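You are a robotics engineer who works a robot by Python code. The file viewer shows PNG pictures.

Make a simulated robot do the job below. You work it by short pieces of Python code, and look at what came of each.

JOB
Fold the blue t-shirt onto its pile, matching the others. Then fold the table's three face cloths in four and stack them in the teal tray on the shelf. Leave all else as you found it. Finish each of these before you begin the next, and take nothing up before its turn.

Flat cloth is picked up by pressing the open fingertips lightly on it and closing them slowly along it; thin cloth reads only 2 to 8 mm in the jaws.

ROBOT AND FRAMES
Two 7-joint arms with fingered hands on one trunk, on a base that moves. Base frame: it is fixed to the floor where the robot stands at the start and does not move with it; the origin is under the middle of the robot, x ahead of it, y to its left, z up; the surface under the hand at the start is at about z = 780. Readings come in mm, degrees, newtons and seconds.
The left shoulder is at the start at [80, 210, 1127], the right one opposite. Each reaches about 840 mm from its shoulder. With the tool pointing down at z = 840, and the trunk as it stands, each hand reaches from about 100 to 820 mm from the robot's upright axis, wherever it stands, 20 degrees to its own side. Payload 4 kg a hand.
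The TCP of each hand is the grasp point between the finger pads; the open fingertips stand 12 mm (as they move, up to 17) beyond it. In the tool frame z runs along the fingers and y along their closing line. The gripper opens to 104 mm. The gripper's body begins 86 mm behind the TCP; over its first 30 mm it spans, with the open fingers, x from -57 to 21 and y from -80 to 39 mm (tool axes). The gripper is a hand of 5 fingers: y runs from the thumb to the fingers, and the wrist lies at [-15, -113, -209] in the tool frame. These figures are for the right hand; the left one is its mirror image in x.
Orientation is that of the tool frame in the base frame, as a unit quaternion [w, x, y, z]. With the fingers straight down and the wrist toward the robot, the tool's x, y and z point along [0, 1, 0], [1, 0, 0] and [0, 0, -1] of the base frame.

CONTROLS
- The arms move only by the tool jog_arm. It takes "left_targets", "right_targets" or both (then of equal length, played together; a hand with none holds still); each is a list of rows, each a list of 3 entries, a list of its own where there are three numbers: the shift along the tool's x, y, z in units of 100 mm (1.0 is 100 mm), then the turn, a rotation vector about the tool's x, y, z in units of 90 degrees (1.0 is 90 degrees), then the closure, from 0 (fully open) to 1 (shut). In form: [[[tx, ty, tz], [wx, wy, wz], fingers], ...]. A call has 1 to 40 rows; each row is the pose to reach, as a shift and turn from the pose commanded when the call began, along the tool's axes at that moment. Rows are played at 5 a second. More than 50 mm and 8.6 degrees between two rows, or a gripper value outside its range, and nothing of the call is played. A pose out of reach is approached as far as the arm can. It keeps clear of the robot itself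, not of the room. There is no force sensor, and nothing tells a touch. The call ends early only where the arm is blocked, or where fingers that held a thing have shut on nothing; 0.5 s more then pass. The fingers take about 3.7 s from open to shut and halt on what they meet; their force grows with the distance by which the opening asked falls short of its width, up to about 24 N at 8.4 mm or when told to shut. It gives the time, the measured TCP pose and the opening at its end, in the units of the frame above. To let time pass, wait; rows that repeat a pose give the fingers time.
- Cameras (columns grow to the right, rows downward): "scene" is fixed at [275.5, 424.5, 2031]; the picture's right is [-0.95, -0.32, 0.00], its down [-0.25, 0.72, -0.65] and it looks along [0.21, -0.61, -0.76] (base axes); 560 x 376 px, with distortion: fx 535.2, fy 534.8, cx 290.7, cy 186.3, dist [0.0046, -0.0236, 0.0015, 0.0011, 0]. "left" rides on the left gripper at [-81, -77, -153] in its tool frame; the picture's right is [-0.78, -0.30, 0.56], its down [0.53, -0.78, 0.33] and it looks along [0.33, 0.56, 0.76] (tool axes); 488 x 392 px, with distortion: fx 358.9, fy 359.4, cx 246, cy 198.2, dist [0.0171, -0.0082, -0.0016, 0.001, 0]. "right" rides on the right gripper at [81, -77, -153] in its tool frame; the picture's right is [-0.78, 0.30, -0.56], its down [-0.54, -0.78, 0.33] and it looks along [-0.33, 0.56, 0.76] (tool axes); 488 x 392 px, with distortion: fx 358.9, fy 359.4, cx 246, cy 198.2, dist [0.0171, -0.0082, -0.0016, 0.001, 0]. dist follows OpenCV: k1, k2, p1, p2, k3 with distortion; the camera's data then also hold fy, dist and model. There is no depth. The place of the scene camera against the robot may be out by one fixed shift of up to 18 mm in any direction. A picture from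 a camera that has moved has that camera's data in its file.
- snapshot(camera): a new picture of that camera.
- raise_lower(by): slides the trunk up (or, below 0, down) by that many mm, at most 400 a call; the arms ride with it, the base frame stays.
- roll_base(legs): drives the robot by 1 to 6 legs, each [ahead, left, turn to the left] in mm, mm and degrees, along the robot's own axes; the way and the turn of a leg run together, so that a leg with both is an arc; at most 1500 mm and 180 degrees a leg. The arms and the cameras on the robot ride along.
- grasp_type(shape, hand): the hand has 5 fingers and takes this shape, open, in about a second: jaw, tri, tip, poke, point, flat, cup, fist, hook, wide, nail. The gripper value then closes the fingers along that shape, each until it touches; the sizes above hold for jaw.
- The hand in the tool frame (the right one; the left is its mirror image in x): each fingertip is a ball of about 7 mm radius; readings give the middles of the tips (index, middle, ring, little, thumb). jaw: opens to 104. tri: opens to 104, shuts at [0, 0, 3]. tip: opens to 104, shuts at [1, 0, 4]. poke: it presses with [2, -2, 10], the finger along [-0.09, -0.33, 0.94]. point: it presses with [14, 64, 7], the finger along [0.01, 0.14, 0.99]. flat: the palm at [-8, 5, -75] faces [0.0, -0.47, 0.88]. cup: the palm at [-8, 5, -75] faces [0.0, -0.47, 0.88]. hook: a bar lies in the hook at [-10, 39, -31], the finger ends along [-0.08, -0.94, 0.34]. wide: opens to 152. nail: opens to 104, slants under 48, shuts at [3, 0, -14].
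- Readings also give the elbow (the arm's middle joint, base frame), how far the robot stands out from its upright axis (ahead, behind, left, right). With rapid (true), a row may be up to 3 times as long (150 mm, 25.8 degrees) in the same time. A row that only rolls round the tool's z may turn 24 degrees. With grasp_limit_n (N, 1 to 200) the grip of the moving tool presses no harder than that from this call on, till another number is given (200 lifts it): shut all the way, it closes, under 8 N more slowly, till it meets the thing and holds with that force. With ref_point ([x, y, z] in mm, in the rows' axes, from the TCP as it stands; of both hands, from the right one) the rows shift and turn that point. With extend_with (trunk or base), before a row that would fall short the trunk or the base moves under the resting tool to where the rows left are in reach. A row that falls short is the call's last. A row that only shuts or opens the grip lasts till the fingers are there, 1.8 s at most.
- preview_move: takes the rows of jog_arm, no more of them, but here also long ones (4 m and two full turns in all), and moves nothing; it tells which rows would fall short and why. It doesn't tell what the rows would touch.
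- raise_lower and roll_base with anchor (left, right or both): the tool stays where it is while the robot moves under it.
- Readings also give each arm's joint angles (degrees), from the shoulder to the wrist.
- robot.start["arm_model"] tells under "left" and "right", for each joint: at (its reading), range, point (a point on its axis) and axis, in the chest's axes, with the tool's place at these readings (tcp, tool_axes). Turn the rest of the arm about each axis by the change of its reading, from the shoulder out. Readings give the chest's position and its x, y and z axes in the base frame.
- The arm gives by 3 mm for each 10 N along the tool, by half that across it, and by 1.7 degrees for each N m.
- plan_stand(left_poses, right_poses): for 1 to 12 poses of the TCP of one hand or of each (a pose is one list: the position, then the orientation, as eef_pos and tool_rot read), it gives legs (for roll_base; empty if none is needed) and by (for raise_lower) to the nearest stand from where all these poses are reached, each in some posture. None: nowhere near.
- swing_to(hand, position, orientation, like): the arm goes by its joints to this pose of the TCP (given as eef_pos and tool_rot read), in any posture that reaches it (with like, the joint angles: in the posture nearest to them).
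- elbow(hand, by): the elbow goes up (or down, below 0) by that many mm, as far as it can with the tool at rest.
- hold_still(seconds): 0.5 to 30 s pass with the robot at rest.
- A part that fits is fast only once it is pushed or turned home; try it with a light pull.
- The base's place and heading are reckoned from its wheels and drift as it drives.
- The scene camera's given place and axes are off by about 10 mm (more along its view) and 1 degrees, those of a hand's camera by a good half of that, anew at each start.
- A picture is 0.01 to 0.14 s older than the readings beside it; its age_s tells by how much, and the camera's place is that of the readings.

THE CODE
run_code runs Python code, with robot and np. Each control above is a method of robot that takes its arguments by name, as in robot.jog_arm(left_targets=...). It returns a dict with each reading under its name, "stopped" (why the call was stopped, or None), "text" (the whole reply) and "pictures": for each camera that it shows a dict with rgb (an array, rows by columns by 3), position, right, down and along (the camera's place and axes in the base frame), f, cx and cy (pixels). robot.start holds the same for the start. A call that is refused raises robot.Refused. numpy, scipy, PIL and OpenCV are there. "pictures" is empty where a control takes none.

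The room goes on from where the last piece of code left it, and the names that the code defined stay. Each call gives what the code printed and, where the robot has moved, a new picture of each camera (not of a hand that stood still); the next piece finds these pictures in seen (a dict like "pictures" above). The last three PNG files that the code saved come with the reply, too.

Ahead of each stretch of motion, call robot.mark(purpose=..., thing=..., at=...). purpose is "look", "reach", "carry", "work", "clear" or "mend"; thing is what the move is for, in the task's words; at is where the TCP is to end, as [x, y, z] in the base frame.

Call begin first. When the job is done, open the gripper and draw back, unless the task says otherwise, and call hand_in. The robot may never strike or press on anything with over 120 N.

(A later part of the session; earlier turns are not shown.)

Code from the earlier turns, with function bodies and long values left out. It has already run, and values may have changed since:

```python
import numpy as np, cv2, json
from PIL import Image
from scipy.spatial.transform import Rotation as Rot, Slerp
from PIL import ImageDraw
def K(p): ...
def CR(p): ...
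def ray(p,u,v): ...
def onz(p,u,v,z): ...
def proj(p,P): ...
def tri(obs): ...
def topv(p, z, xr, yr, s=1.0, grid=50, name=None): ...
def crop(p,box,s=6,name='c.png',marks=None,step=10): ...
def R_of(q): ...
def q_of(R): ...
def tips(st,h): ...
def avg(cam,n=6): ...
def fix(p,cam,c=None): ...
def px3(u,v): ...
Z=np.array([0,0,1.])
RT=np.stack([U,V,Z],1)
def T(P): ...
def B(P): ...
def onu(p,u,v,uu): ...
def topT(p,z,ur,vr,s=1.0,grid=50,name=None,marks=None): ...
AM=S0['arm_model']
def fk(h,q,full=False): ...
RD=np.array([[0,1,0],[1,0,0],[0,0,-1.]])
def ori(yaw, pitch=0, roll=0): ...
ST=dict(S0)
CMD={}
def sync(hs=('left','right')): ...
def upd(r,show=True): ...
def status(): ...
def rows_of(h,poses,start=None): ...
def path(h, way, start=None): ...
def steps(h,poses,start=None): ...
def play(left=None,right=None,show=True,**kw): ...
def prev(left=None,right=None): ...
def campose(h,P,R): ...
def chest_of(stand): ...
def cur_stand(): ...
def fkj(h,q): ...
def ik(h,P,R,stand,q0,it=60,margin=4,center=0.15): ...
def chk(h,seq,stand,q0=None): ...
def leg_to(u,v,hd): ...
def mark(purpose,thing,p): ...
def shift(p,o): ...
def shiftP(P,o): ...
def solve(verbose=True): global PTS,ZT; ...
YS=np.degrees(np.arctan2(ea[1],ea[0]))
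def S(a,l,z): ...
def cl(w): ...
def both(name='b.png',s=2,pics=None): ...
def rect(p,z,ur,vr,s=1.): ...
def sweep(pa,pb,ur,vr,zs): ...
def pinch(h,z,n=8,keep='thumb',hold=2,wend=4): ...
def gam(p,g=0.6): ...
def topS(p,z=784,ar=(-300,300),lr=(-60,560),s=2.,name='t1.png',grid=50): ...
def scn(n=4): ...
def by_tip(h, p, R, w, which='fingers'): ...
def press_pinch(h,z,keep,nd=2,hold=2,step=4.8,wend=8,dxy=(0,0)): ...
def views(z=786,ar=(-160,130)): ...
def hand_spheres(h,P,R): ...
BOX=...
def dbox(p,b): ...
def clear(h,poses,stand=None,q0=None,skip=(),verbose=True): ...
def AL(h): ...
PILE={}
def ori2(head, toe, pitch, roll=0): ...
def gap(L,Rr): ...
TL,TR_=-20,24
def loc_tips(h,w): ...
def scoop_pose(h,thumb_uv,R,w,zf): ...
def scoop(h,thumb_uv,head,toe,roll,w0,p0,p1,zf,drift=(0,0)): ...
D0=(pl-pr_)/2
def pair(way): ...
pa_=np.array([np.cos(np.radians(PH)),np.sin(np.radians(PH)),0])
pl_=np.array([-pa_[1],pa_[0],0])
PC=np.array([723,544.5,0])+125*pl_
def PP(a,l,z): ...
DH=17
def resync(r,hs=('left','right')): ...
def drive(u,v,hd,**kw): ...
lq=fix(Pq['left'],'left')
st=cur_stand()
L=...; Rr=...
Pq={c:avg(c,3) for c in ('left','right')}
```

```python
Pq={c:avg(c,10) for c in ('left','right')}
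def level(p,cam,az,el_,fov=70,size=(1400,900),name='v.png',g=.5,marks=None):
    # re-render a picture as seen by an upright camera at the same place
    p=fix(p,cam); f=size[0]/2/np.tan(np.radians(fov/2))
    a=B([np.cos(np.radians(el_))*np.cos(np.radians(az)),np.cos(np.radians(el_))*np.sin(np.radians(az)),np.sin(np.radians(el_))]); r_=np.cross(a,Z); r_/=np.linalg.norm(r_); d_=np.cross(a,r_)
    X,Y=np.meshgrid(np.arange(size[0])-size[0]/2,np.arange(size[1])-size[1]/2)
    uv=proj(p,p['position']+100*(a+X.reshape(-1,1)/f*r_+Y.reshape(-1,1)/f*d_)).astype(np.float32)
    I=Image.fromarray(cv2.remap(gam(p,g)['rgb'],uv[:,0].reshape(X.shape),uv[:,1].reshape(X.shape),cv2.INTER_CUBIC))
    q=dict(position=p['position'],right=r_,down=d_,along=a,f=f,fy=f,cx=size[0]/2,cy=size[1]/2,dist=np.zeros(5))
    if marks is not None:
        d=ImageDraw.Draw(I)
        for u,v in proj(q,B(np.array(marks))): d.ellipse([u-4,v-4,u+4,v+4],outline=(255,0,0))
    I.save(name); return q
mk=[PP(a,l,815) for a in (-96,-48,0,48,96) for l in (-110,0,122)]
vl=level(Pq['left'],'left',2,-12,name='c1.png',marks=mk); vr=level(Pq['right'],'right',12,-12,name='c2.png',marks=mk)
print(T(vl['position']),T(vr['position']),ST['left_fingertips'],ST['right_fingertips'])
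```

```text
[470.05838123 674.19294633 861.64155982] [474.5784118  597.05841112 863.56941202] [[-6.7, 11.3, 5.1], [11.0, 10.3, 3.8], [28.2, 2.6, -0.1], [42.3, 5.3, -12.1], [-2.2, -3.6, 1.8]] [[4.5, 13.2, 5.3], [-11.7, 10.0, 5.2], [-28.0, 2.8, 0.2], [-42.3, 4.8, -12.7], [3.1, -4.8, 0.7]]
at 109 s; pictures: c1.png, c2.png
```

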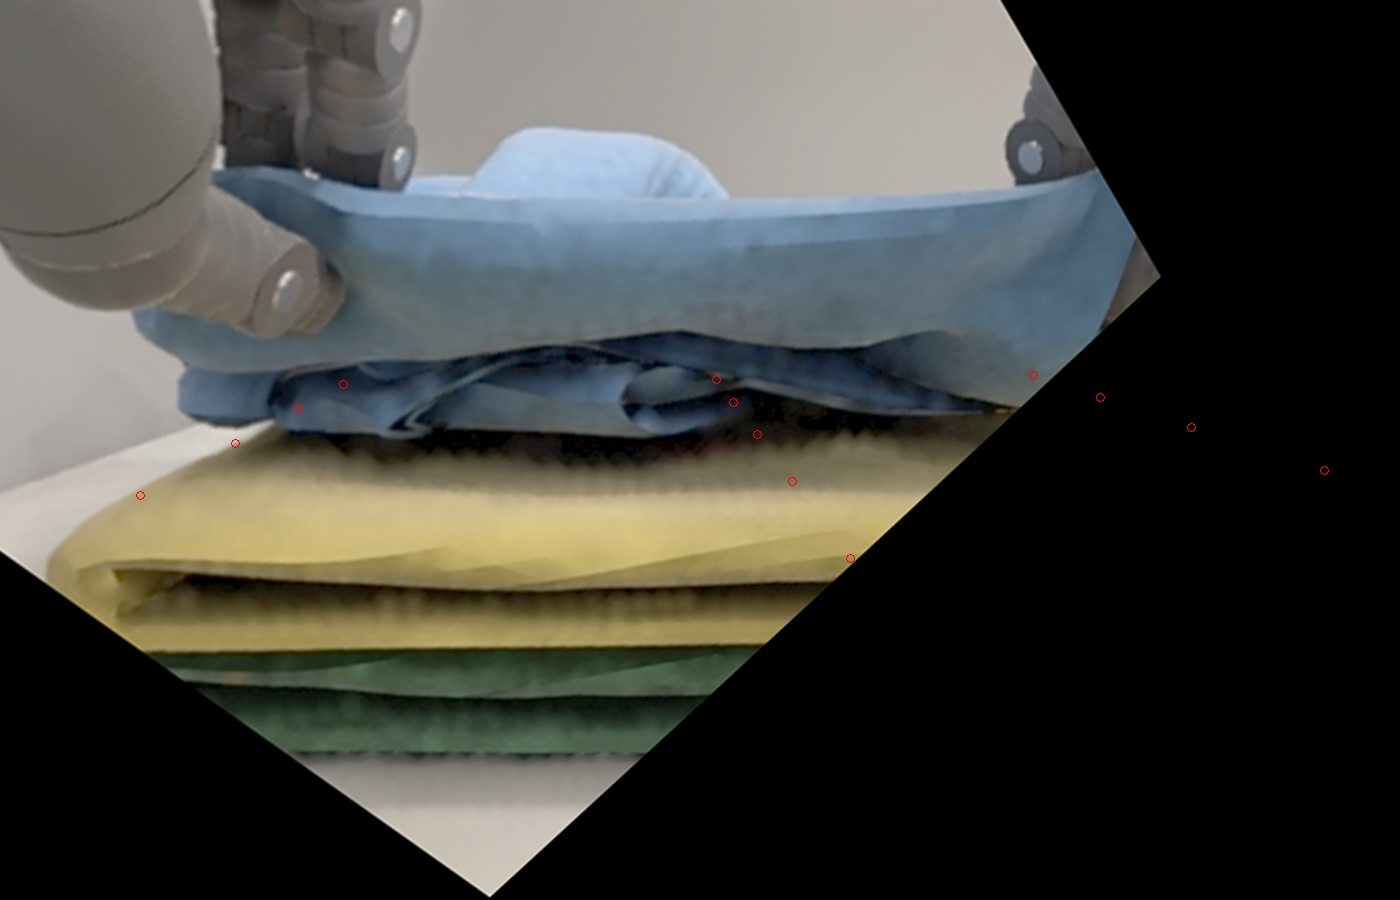

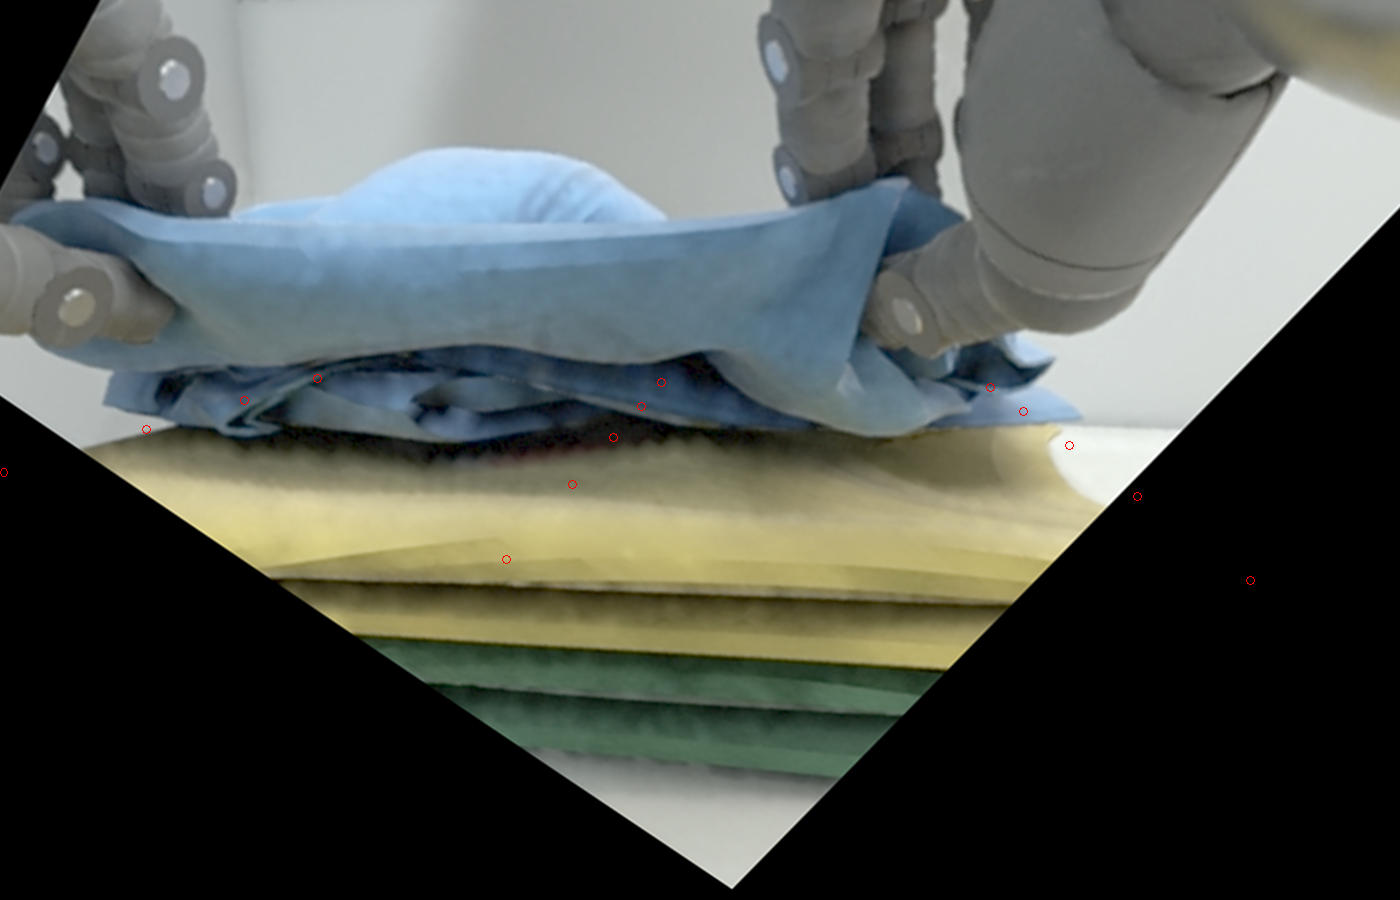

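```python
def PL(X): X=T(X)-PC; return np.array([X@pa_,X@pl_,X[2]]).round()
for n,a,b in [('tube',(624,408),(440,392)),('tube2',(650,415),(440,420)),('curl',(408,430),(243,430)),('left corner',(180,412),(105,403)),('stitch',(668,175),(553,195)),('hump l',(520,131),(420,153)),('arch',(570,345),(400,347)),('arch2',(680,331),(505,345)),('pt',(735,380),(545,388)),('held edge',(545,230),(315,255))]:
    X,res=tri([(vl,*a),(vr,*b)]); print(n,PL(X),res)
print(PL(CMD['left'][0]),PL(CMD['right'][0]))
```

```text
tube [-31.  32. 829.] [1.7 1.7]
tube2 [-45.  28. 828.] [0.5 0.5]
curl [-35.  75. 823.] [0.8 0.8]
left corner [  4. 135. 822.] [0.4 0.4]
stitch [ 27.  20. 876.] [1.3 1.3]
hump l [ 31.  57. 887.] [1.1 1.1]
arch [-24.  43. 840.] [0. 0.]
arch2 [-22.  20. 841.] [1. 1.]
pt [-30.   9. 832.] [0.4 0.4]
held edge [-57.  46. 862.] [1.3 1.3]
[-49.  92. 856.] [-47. -62. 856.]
at 109 s; pictures: none, as the robot has not moved
```

```python
mark('mend','blue t-shirt, on the pile',PP(-48,15,858))
L,Rr=pair([(8,PP(-48,15,858),DH,4)])
clear('left',L); clear('right',Rr); r=prev(L,Rr)
if 'every row' in r['text']:
    r=play(L,Rr)
    Pq={c:avg(c,6) for c in ('left','right')}
    vl=level(Pq['left'],'left',3,-48,85,name='c1.png',marks=mk,g=.6); vr=level(Pq['right'],'right',15,-48,85,name='c2.png',marks=mk,g=.6)
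```

```text
left ik err 0.3 {'sidewall': (36, 3, 14), 'table': (54, 0, 7)} q [  36.   99. -127.   55.  -34.   29.  146.]
right ik err 0.0 {'shelf': (55, 7, 9), 'table': (55, 0, 7)} q [-12.  64. -47.  50.  22. -64.  31.]
every row is in reach
left fingertips at the last pose, as now bent (base frame): [[895.0, 437.0, 855.0], [901.0, 452.0, 856.0], [904.0, 471.0, 859.0], [912.0, 483.0, 871.0], [883.0, 448.0, 857.0]]
right fingertips at the last pose, as now bent (base frame): [[859.0, 308.0, 856.0], [860.0, 292.0, 855.0], [857.0, 273.0, 859.0], [861.0, 260.0, 871.0], [842.0, 301.0, 858.0]]
t 114.0 stopped None base [ 83. 294.] 18.4 chest z 1127.8
  left [647.9 753.3 859.3] err [-0.5 -0.6  1.3] 0.2 w 1.2 tip z [848.1 849.4 852.  863.9 849.7] elbow [ 248.  766. 1190.]
  right [668.8 601.1 859.6] err [ 0.6 -0.3  1.6] 0.4 w 2.9 tip z [848.3 849.2 852.2 864.9 849.9] elbow [464. 234. 988.]
at 114 s; pictures: scene, right, left, c1.png, c2.png
```

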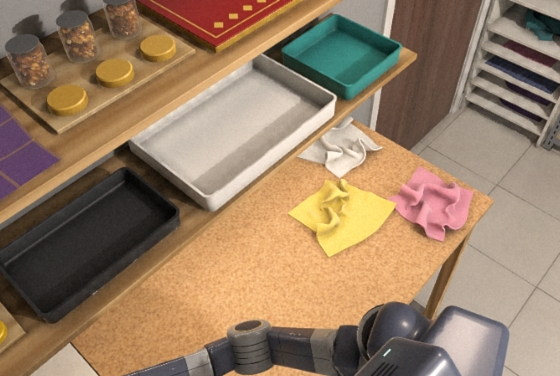

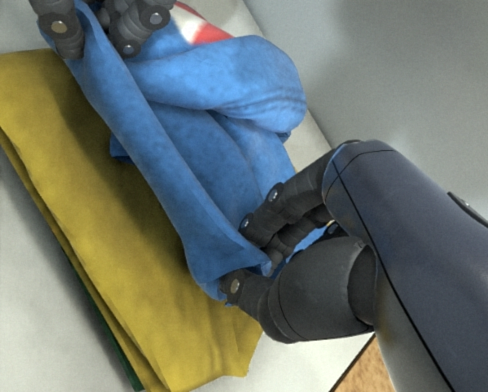

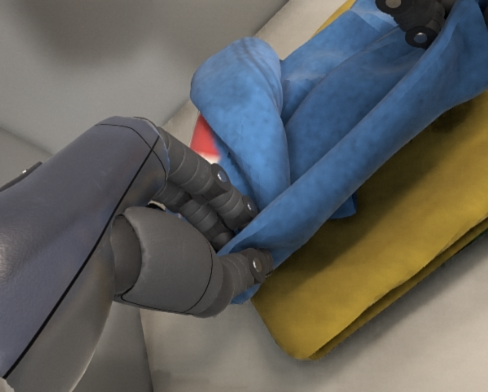

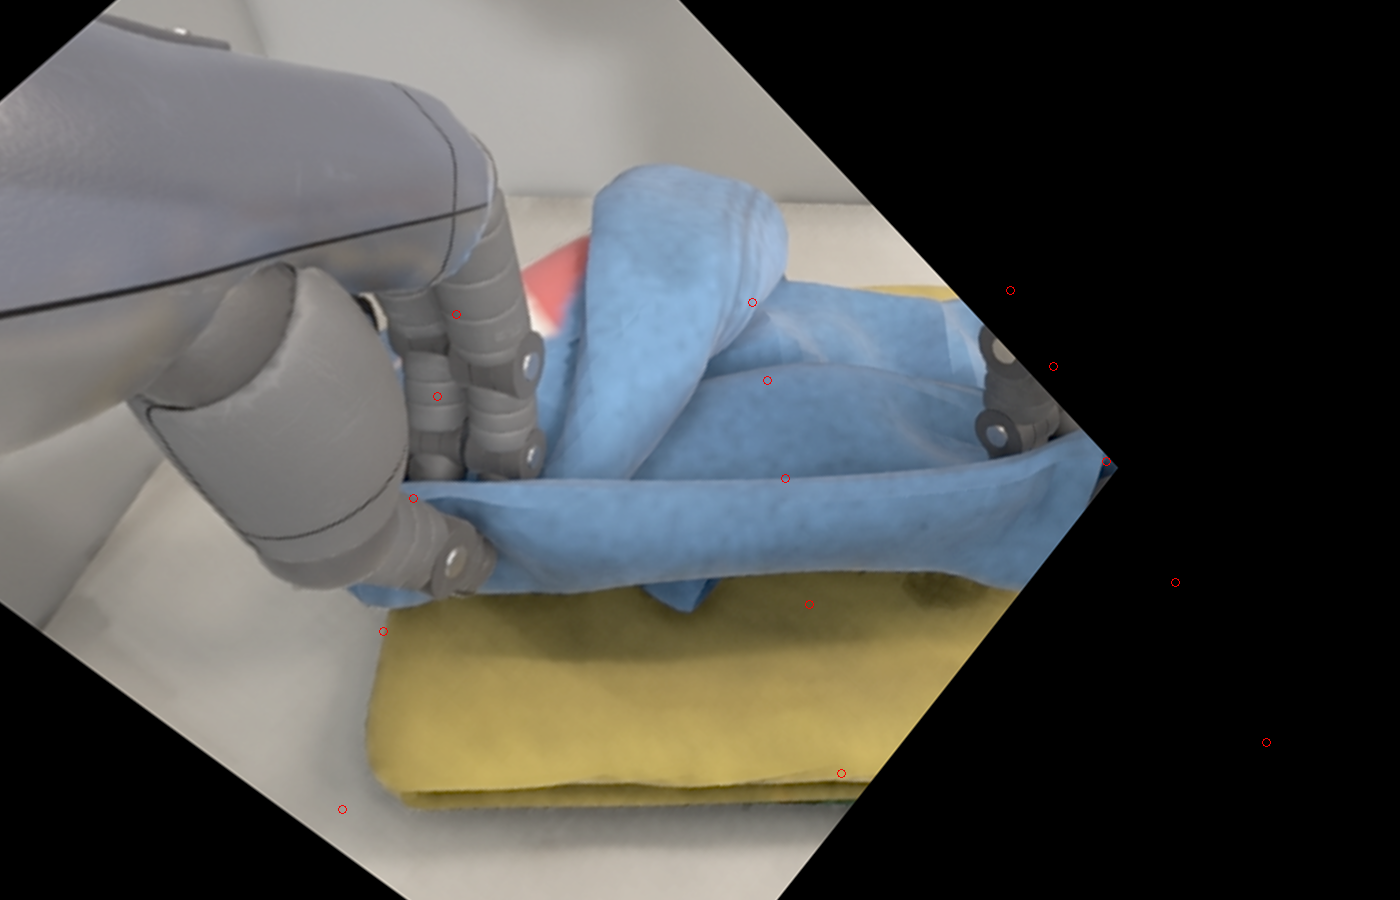

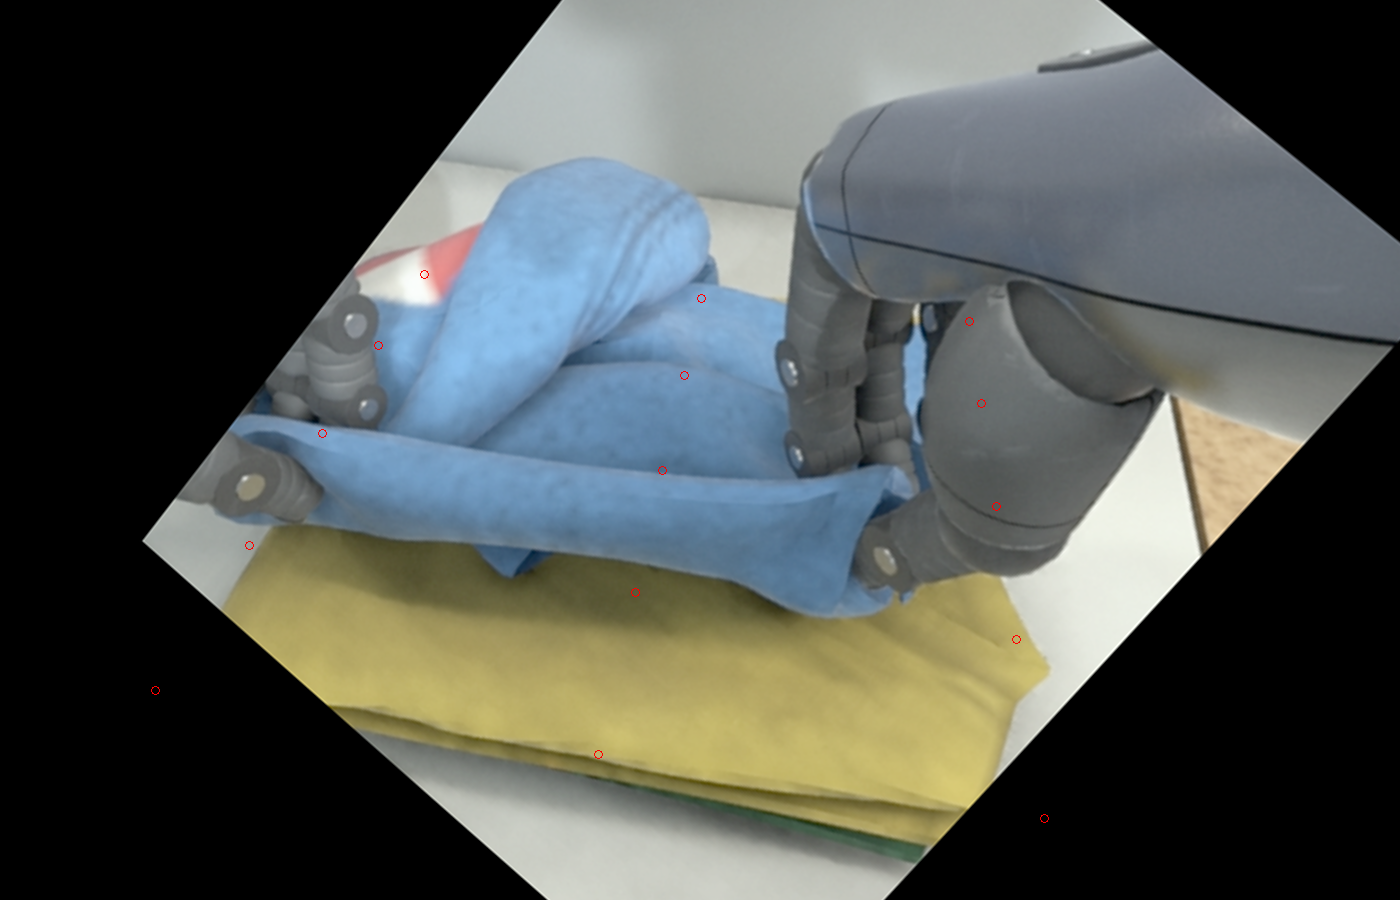

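```python
import inspect
status()
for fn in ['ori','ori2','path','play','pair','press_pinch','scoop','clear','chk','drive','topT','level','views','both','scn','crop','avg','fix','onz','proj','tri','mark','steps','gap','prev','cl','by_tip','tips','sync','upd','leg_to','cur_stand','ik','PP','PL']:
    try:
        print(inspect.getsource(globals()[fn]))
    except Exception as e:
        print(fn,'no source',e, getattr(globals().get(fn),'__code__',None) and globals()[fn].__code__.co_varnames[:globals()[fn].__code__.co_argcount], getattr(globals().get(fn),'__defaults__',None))
```

```text
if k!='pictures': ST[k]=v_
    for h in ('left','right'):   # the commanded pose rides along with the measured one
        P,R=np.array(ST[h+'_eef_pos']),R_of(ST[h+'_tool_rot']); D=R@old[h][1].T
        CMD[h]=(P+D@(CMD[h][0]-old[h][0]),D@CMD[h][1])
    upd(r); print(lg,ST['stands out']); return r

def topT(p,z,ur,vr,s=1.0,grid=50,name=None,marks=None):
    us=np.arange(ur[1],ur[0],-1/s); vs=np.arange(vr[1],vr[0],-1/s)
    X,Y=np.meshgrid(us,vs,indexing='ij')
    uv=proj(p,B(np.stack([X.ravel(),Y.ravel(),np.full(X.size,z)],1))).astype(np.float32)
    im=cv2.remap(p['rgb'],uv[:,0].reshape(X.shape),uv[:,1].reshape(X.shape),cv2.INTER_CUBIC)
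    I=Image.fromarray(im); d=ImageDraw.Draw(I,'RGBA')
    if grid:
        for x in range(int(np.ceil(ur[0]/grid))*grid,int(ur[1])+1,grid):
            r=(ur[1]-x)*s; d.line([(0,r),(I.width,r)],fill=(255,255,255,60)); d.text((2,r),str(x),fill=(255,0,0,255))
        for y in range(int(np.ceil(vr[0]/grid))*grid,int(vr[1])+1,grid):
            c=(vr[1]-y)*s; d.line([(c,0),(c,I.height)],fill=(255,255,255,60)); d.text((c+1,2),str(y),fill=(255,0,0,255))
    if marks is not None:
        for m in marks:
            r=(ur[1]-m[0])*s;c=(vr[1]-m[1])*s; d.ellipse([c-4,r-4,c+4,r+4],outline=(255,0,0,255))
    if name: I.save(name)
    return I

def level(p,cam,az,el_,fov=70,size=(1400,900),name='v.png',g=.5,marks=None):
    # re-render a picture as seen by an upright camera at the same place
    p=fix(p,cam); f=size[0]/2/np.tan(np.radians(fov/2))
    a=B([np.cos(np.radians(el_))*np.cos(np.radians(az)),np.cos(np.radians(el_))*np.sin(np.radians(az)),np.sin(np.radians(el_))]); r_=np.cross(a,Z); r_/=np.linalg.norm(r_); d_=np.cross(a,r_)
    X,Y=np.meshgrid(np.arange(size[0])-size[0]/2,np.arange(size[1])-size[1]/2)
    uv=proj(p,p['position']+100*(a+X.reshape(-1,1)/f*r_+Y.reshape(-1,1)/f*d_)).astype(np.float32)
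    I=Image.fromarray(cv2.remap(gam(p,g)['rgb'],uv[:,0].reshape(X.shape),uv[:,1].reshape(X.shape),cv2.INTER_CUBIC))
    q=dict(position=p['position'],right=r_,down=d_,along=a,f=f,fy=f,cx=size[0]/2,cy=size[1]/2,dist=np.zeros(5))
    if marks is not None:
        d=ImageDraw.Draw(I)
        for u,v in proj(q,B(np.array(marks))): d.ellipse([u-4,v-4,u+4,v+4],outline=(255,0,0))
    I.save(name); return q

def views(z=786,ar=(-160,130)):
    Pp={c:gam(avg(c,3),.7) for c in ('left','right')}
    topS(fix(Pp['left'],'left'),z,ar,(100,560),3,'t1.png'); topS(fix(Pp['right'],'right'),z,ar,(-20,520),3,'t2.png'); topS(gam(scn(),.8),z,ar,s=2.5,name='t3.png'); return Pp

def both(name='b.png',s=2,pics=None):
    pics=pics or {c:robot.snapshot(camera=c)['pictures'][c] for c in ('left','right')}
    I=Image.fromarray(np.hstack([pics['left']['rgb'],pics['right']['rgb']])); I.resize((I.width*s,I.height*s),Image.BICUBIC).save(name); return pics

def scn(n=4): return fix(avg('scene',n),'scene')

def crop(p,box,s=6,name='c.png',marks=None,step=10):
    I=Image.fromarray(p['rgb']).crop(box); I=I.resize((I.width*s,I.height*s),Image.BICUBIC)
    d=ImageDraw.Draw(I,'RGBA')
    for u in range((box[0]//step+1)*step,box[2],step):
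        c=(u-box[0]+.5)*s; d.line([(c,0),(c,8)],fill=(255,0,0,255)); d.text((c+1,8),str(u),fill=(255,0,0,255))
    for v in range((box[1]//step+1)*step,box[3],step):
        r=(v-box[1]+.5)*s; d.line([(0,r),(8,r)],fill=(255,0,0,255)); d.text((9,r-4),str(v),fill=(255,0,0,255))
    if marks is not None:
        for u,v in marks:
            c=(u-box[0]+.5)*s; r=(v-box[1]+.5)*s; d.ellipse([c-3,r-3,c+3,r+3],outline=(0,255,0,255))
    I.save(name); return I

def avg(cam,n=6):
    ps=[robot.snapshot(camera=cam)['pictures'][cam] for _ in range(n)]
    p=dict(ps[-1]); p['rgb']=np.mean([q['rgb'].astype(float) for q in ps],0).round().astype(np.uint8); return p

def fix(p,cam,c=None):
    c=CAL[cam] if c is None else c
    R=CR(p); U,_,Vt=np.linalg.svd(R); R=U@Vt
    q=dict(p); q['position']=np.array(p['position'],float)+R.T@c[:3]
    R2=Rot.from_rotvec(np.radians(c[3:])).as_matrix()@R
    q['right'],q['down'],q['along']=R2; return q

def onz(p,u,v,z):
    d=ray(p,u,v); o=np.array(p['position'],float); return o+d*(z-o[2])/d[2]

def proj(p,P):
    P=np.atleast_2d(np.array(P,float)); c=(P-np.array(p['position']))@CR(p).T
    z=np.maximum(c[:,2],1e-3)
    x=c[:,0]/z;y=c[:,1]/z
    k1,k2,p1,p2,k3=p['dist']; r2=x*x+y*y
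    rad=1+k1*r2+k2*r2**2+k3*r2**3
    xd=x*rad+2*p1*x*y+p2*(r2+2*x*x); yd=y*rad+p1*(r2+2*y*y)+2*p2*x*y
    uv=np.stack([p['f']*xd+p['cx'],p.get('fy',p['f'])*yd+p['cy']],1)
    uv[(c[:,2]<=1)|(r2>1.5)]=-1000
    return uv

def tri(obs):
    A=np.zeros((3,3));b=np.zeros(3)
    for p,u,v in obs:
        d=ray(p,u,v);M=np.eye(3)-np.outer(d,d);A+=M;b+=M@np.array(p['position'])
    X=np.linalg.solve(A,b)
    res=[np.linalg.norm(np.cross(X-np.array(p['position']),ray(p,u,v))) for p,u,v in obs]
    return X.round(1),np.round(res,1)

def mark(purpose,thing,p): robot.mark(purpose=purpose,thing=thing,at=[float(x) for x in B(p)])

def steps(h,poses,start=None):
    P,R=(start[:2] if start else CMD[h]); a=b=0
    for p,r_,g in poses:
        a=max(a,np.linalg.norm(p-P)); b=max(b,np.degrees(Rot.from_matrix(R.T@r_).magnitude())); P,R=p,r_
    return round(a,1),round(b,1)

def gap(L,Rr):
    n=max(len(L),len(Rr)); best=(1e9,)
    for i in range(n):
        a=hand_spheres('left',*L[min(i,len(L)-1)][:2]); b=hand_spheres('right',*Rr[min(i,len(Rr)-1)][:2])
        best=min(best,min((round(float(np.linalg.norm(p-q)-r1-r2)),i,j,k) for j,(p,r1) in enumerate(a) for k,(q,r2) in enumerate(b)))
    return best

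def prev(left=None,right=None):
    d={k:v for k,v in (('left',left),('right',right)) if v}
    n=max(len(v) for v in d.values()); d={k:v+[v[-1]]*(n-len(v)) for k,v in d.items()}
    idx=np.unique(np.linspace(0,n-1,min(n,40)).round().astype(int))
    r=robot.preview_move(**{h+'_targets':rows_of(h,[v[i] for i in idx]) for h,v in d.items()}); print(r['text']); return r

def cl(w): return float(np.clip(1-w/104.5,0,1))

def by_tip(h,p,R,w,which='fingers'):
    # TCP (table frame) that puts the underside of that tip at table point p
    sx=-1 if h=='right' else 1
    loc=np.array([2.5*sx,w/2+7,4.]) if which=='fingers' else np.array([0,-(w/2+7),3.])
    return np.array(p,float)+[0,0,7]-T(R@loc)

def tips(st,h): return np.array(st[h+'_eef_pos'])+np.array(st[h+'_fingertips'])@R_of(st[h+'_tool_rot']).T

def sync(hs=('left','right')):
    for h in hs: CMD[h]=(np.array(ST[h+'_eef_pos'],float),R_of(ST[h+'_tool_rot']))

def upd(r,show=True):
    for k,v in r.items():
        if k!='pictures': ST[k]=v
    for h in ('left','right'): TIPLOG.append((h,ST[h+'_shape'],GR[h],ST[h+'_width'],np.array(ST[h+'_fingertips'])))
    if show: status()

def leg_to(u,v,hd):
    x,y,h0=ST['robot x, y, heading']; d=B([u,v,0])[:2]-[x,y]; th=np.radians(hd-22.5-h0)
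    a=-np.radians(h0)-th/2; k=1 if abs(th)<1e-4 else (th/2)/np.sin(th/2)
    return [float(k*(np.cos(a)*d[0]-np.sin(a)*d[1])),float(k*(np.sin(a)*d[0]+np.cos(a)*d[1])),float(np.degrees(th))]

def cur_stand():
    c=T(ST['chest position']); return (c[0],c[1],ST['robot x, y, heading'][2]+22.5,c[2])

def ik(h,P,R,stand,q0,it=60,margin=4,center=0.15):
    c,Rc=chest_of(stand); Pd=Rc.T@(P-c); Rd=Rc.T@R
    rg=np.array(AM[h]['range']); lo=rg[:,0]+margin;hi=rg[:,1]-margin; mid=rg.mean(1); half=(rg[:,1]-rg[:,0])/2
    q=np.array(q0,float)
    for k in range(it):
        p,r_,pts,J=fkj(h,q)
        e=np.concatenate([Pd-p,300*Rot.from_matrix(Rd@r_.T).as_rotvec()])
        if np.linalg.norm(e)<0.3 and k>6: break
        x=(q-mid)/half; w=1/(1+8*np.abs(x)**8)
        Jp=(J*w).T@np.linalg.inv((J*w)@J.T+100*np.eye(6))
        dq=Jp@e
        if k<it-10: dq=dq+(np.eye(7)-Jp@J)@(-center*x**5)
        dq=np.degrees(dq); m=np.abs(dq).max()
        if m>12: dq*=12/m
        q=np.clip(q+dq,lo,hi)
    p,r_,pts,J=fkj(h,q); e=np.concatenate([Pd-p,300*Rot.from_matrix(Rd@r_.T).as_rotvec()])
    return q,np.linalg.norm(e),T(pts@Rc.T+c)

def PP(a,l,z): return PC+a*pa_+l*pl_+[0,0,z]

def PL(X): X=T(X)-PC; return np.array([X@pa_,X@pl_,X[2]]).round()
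at 114 s; pictures: none, as the robot has not moved
```

```python
status()
Pp={c:avg(c,6) for c in ('left','right')}
both('b.png',2,{c:gam(Pp[c],.6) for c in Pp})
s=scn(); Image.fromarray(gam(s,.8)['rgb']).resize((1400,940),Image.BICUBIC).save('s.png')
for c in Pp: print(c,T(Pp[c]['position']),T(Pp[c]['along']))
```

```text
t 114.0 stopped None base [ 83. 294.] 18.4 chest z 1127.8
  left [647.9 753.3 859.3] err [-0.5 -0.6  1.3] 0.2 w 1.2 tip z [848.1 849.4 852.  863.9 849.7] elbow [ 248.  766. 1190.]
  right [668.8 601.1 859.6] err [ 0.6 -0.3  1.6] 0.4 w 2.9 tip z [848.3 849.2 852.2 864.9 849.9] elbow [464. 234. 988.]
left [ 548.95397426  687.07614872 1006.7       ] [ 0.65549789  0.22995225 -0.7194    ]
right [ 550.59643998  611.77254784 1005.6       ] [ 0.6927995   0.10566625 -0.7134    ]
at 116 s; pictures: b.png, s.png
```

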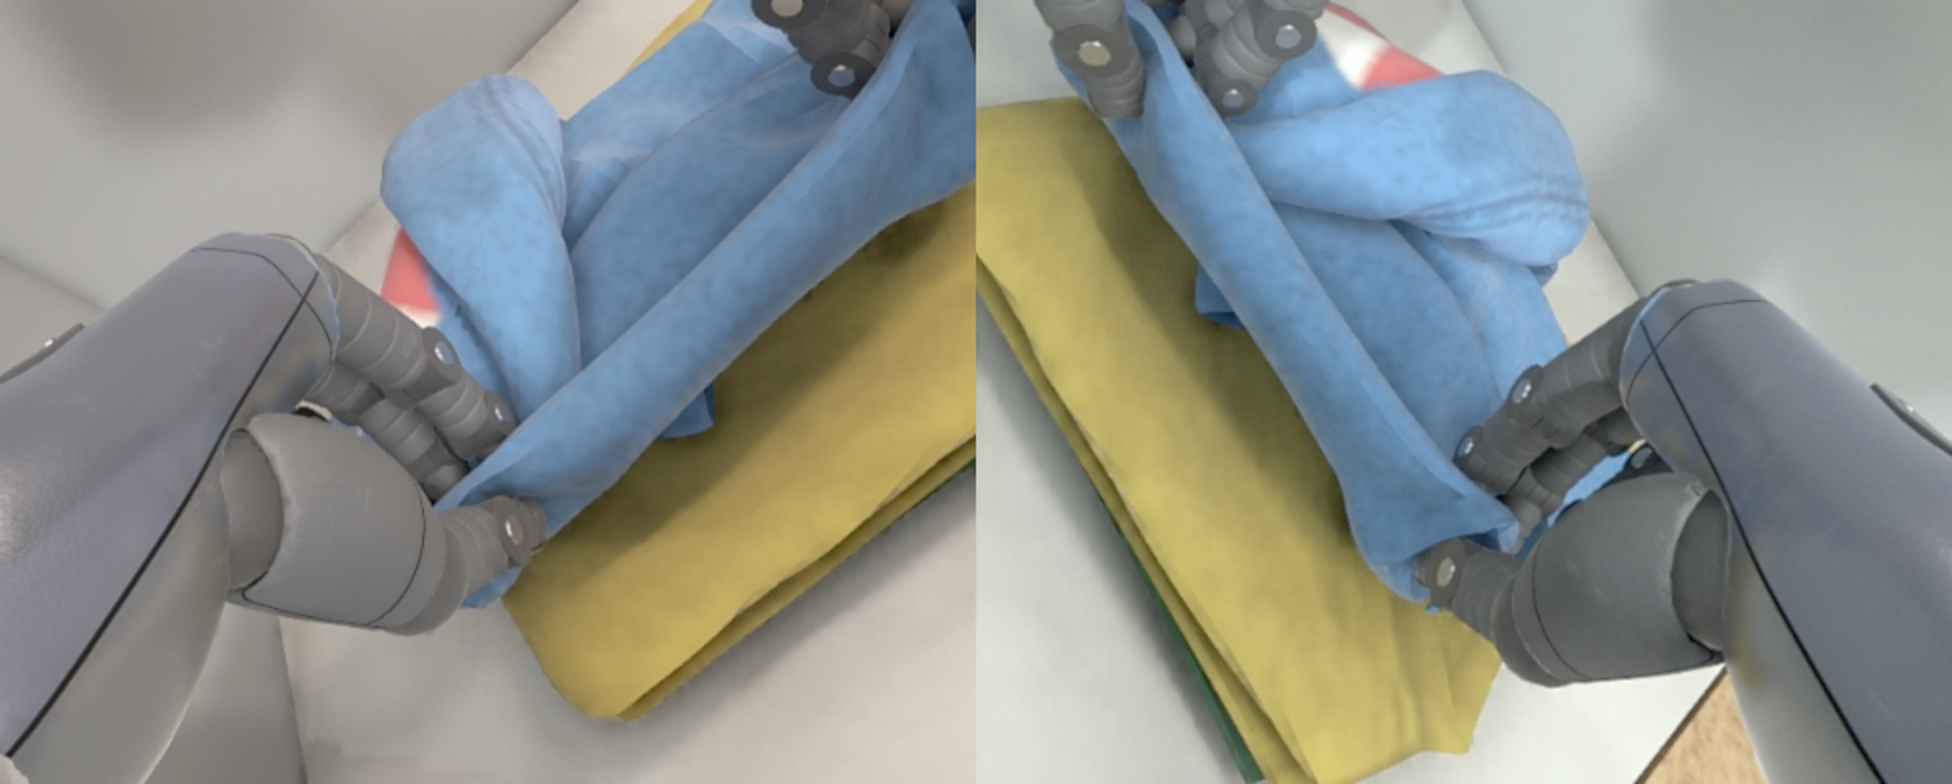

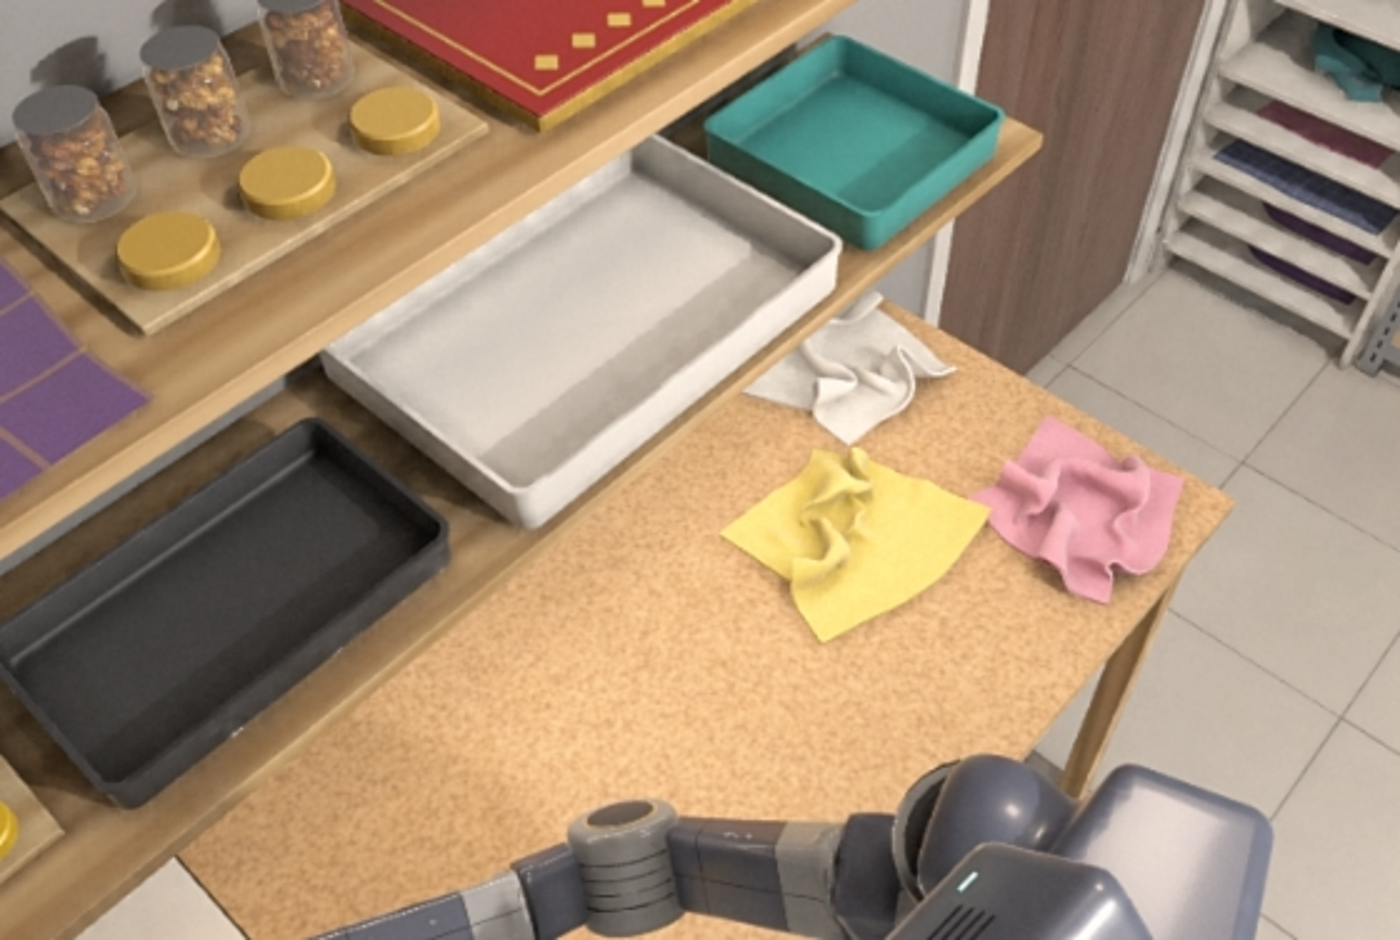

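```python
qL=level(Pp['left'],'left',10,-48,fov=75,name='v1.png',g=.75)
qR=level(Pp['right'],'right',15,-48,fov=75,name='v2.png',g=.75)
print(PC,pa_,pl_)
```

```text
[707.76633207 668.56826896   0.        ] [0.99254615 0.12186934 0.        ] [-0.12186934  0.99254615  0.        ]
at 116 s; pictures: v1.png, v2.png
```

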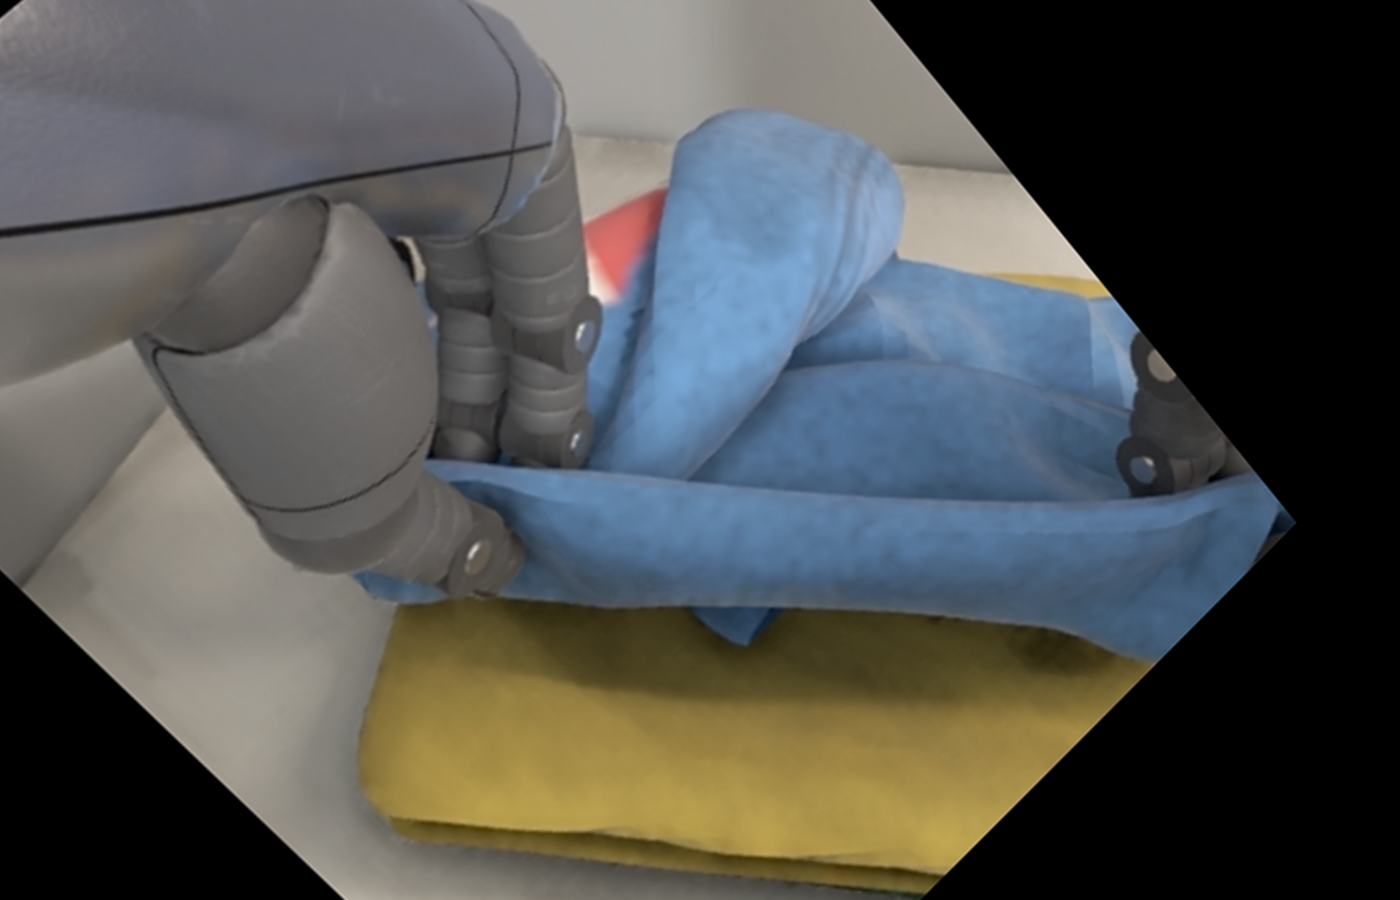

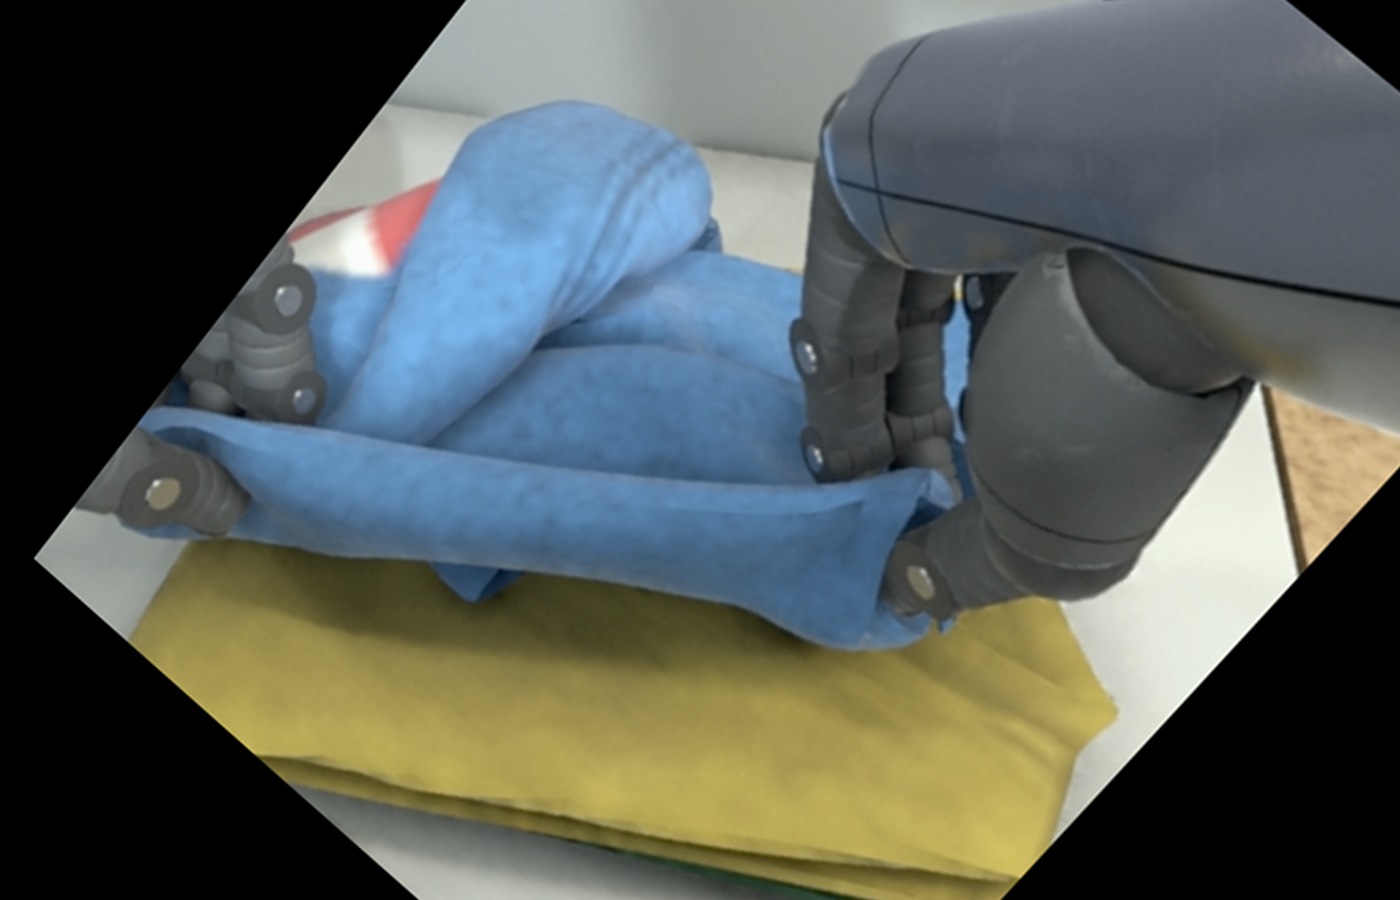

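```python
print(D0,TL,TR_,YS,BOX.keys())
def ori3(head,toe,pitch,roll=0,tilt=0):
    return RT@Rot.from_euler('z',head,degrees=True).as_matrix()@Rot.from_euler('x',-tilt,degrees=True).as_matrix()@Rot.from_euler('y',-pitch,degrees=True).as_matrix()@Rot.from_euler('x',roll,degrees=True).as_matrix()@Rot.from_euler('z',toe,degrees=True).as_matrix()@RD
def pair2(way,start=None):
    wl=[];wr=[]
    for n,m,dh,pit,tilt in way:
        hd=YS+2+dh
        d0=Rot.from_euler('z',-(YS+2),degrees=True).apply(D0)
        d=Rot.from_euler('z',hd,degrees=True).apply(Rot.from_euler('x',-tilt,degrees=True).apply(d0))
        wl.append((n,np.array(m)+d,ori3(hd,TL,pit,-3,tilt),1)); wr.append((n,np.array(m)-d,ori3(hd,TR_,pit,3,tilt),1))
    return path('left',wl,start and start[0]),path('right',wr,start and start[1])
m0=(T(CMD['left'][0])+T(CMD['right'][0]))/2; print(m0)
L,Rr=pair2([(5,[655,672,970],17,12,4),(4,[590,640,1080],17,22,12),(5,[520,590,1200],17,32,20)])
qL=clear('left',L); qR=clear('right',Rr); print(gap(L,Rr),steps('left',L),steps('right',Rr))
prev(L,Rr)
print(T(L[-1][0]),T(Rr[-1][0]))
s=scn()
print(proj(s,B(np.array([[-300,0,0],[-450,0,0],[-450,-300,0],[-450,200,0],[-300,200,0],[450,300,780],[450,300,1150],[520,300,1150]]))))
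```

```text
[12.80886826 75.82807067  0.        ] -20 24 -6.720443390880112 dict_keys(['shelf', 'upper', 'wall', 'sidewall', 'table'])
[658.29607664 677.60673275 858.        ]
left ik err 19.0 {'shelf': (12, 8, 2), 'sidewall': (46, 2, 9)} q [ 88. 120. -81. 108. -30.  14. 165.]
right ik err 0.2 {'shelf': (-20, 7, 3)} q [  -6.  114.  -66.   82.   46. -105.   37.]
(19, 0, 10, 10) (np.float64(37.1), np.float64(3.2)) (np.float64(41.2), np.float64(3.2))
every row is in reach
left fingertips at the last pose, as now bent (base frame): [[731.0, 404.0, 1179.0], [737.0, 421.0, 1174.0], [739.0, 439.0, 1171.0], [742.0, 456.0, 1179.0], [720.0, 415.0, 1170.0]]
right fingertips at the last pose, as now bent (base frame): [[696.0, 284.0, 1224.0], [697.0, 268.0, 1232.0], [694.0, 253.0, 1241.0], [693.0, 246.0, 1258.0], [680.0, 275.0, 1222.0]]
[ 511.06201254  661.74436718 1173.79271922] [ 528.93798746  518.25563282 1226.20728078]
[[505.72324985 584.11717057]
 [550.97775978 623.96286192]
 [593.42437952 536.35207539]
 [517.76612732 689.46391578]
 [471.64832606 646.13810081]
 [242.80060517 408.89321937]
 [225.78511114 340.00718446]
 [199.10357815 315.41180394]]
at 116 s; pictures: scene
```

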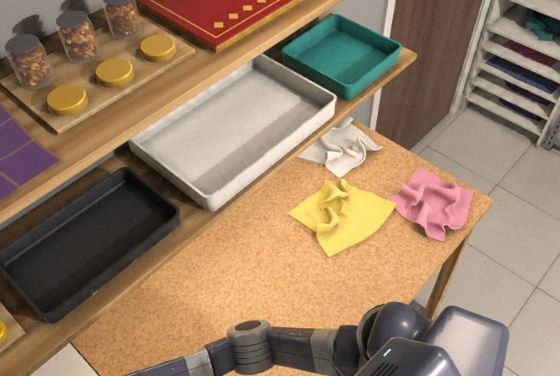

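```python
print(ST['left_joint angles'],ST['right_joint angles']); print(AM['left']['range']); print(AM['right']['range'])
def trace(h,poses,stand=None,q0=None,every=2):
    stand=stand or cur_stand(); q=np.array(ST[h+'_joint angles'] if q0 is None else q0)
    for i,(P,R,g) in enumerate(poses):
        q,e,pts=ik(h,P,R,stand,q,it=20)
        if i%every==0 or i==len(poses)-1: print(h,i,T(P).round(0),'e',round(e,1),q.round(0),'elb',pts[3].round(0),'wr',pts[5].round(0))
    return q
L,Rr=pair2([(5,[640,668,960],17,12,3),(4,[560,630,1045],17,22,10),(5,[515,590,1195],17,32,20)])
clear('left',L); clear('right',Rr); trace('left',L); trace('right',Rr)
```

```text
[37.0, 99.7, -126.8, 56.9, -34.7, 27.9, 146.3] [-11.1, 64.8, -49.1, 50.9, 23.0, -63.9, 33.0]
[[-107.0, 107.0], [-66.0, 124.0], [-147.0, 147.0], [2.0, 147.0], [-164.0, 164.0], [-115.0, 115.0], [-172.0, 172.0]]
[[-107.0, 107.0], [-66.0, 124.0], [-147.0, 147.0], [2.0, 147.0], [-164.0, 164.0], [-115.0, 115.0], [-172.0, 172.0]]
left ik err 17.2 {'shelf': (49, 6, 4), 'sidewall': (47, 0, 9)} q [ 90. 120. -81. 110. -29.  13. 163.]
right ik err 0.2 {'shelf': (16, 7, 3)} q [  -6.  114.  -67.   83.   47. -106.   38.]
left 0 [647. 753. 865.] e 0.3 [  38.   98. -124.   57.  -37.   28.  147.] elb [ 242.  775. 1183.] wr [ 515.  792. 1060.]
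left 2 [641. 750. 908.] e 0.3 [  42.  104. -123.   64.  -34.   25.  146.] elb [ 221.  778. 1212.] wr [ 497.  790. 1094.]
left 4 [630. 744. 956.] e 0.3 [  46.  111. -121.   71.  -30.   24.  146.] elb [ 196.  777. 1243.] wr [ 476.  786. 1133.]
left 6 [593. 728. 992.] e 0.0 [  57.  115. -116.   85.  -25.   17.  143.] elb [ 144.  782. 1265.] wr [ 422.  774. 1152.]
left 8 [ 550.  705. 1032.] e 0.0 [  69.  119. -107.   98.  -22.   12.  142.] elb [  84.  780. 1277.] wr [ 364.  756. 1171.]
left 10 [ 526.  683. 1096.] e 7.9 [ 80. 120. -94. 105. -30.  13. 156.] elb [  36.  773. 1279.] wr [ 328.  740. 1213.]
left 12 [ 509.  665. 1158.] e 15.8 [ 88. 120. -82. 108. -34.  15. 166.] elb [1.000e+00 7.640e+02 1.275e+03] wr [ 299.  728. 1253.]
left 13 [ 506.  662. 1169.] e 17.2 [ 90. 120. -81. 110. -29.  13. 163.] elb [  -6.  762. 1275.] wr [ 291.  726. 1253.]
right 0 [667. 601. 865.] e 0.0 [-11.  65. -50.  52.  22. -64.  33.] elb [466. 236. 988.] wr [ 568.  509. 1061.]
right 2 [661. 598. 911.] e 0.0 [-10.  67. -51.  58.  21. -70.  34.] elb [ 473.  234. 1001.] wr [ 550.  507. 1101.]
right 4 [650. 592. 964.] e 0.0 [ -9.  71. -52.  64.  21. -77.  35.] elb [ 483.  234. 1021.] wr [ 528.  503. 1148.]
right 6 [ 613.  576. 1009.] e 0.0 [ -7.  75. -57.  75.  21. -87.  39.] elb [ 493.  229. 1042.] wr [ 474.  493. 1184.]
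right 8 [ 570.  555. 1058.] e 0.1 [ -4.  87. -67.  85.  30. -95.  47.] elb [ 510.  217. 1107.] wr [ 415.  477. 1222.]
right 10 [ 544.  536. 1135.] e 0.1 [ -2. 106. -73.  87.  46. -98.  50.] elb [ 504.  204. 1206.] wr [ 378.  464. 1290.]
right 12 [ 527.  521. 1209.] e 0.2 [  -5.  113.  -67.   84.   48. -104.   41.] elb [ 489.  212. 1241.] wr [ 350.  454. 1354.]
right 13 [ 524.  518. 1221.] e 0.2 [  -6.  114.  -67.   83.   47. -106.   38.] elb [ 486.  216. 1246.] wr [ 342.  454. 1361.]
at 116 s; pictures: none, as the robot has not moved
```

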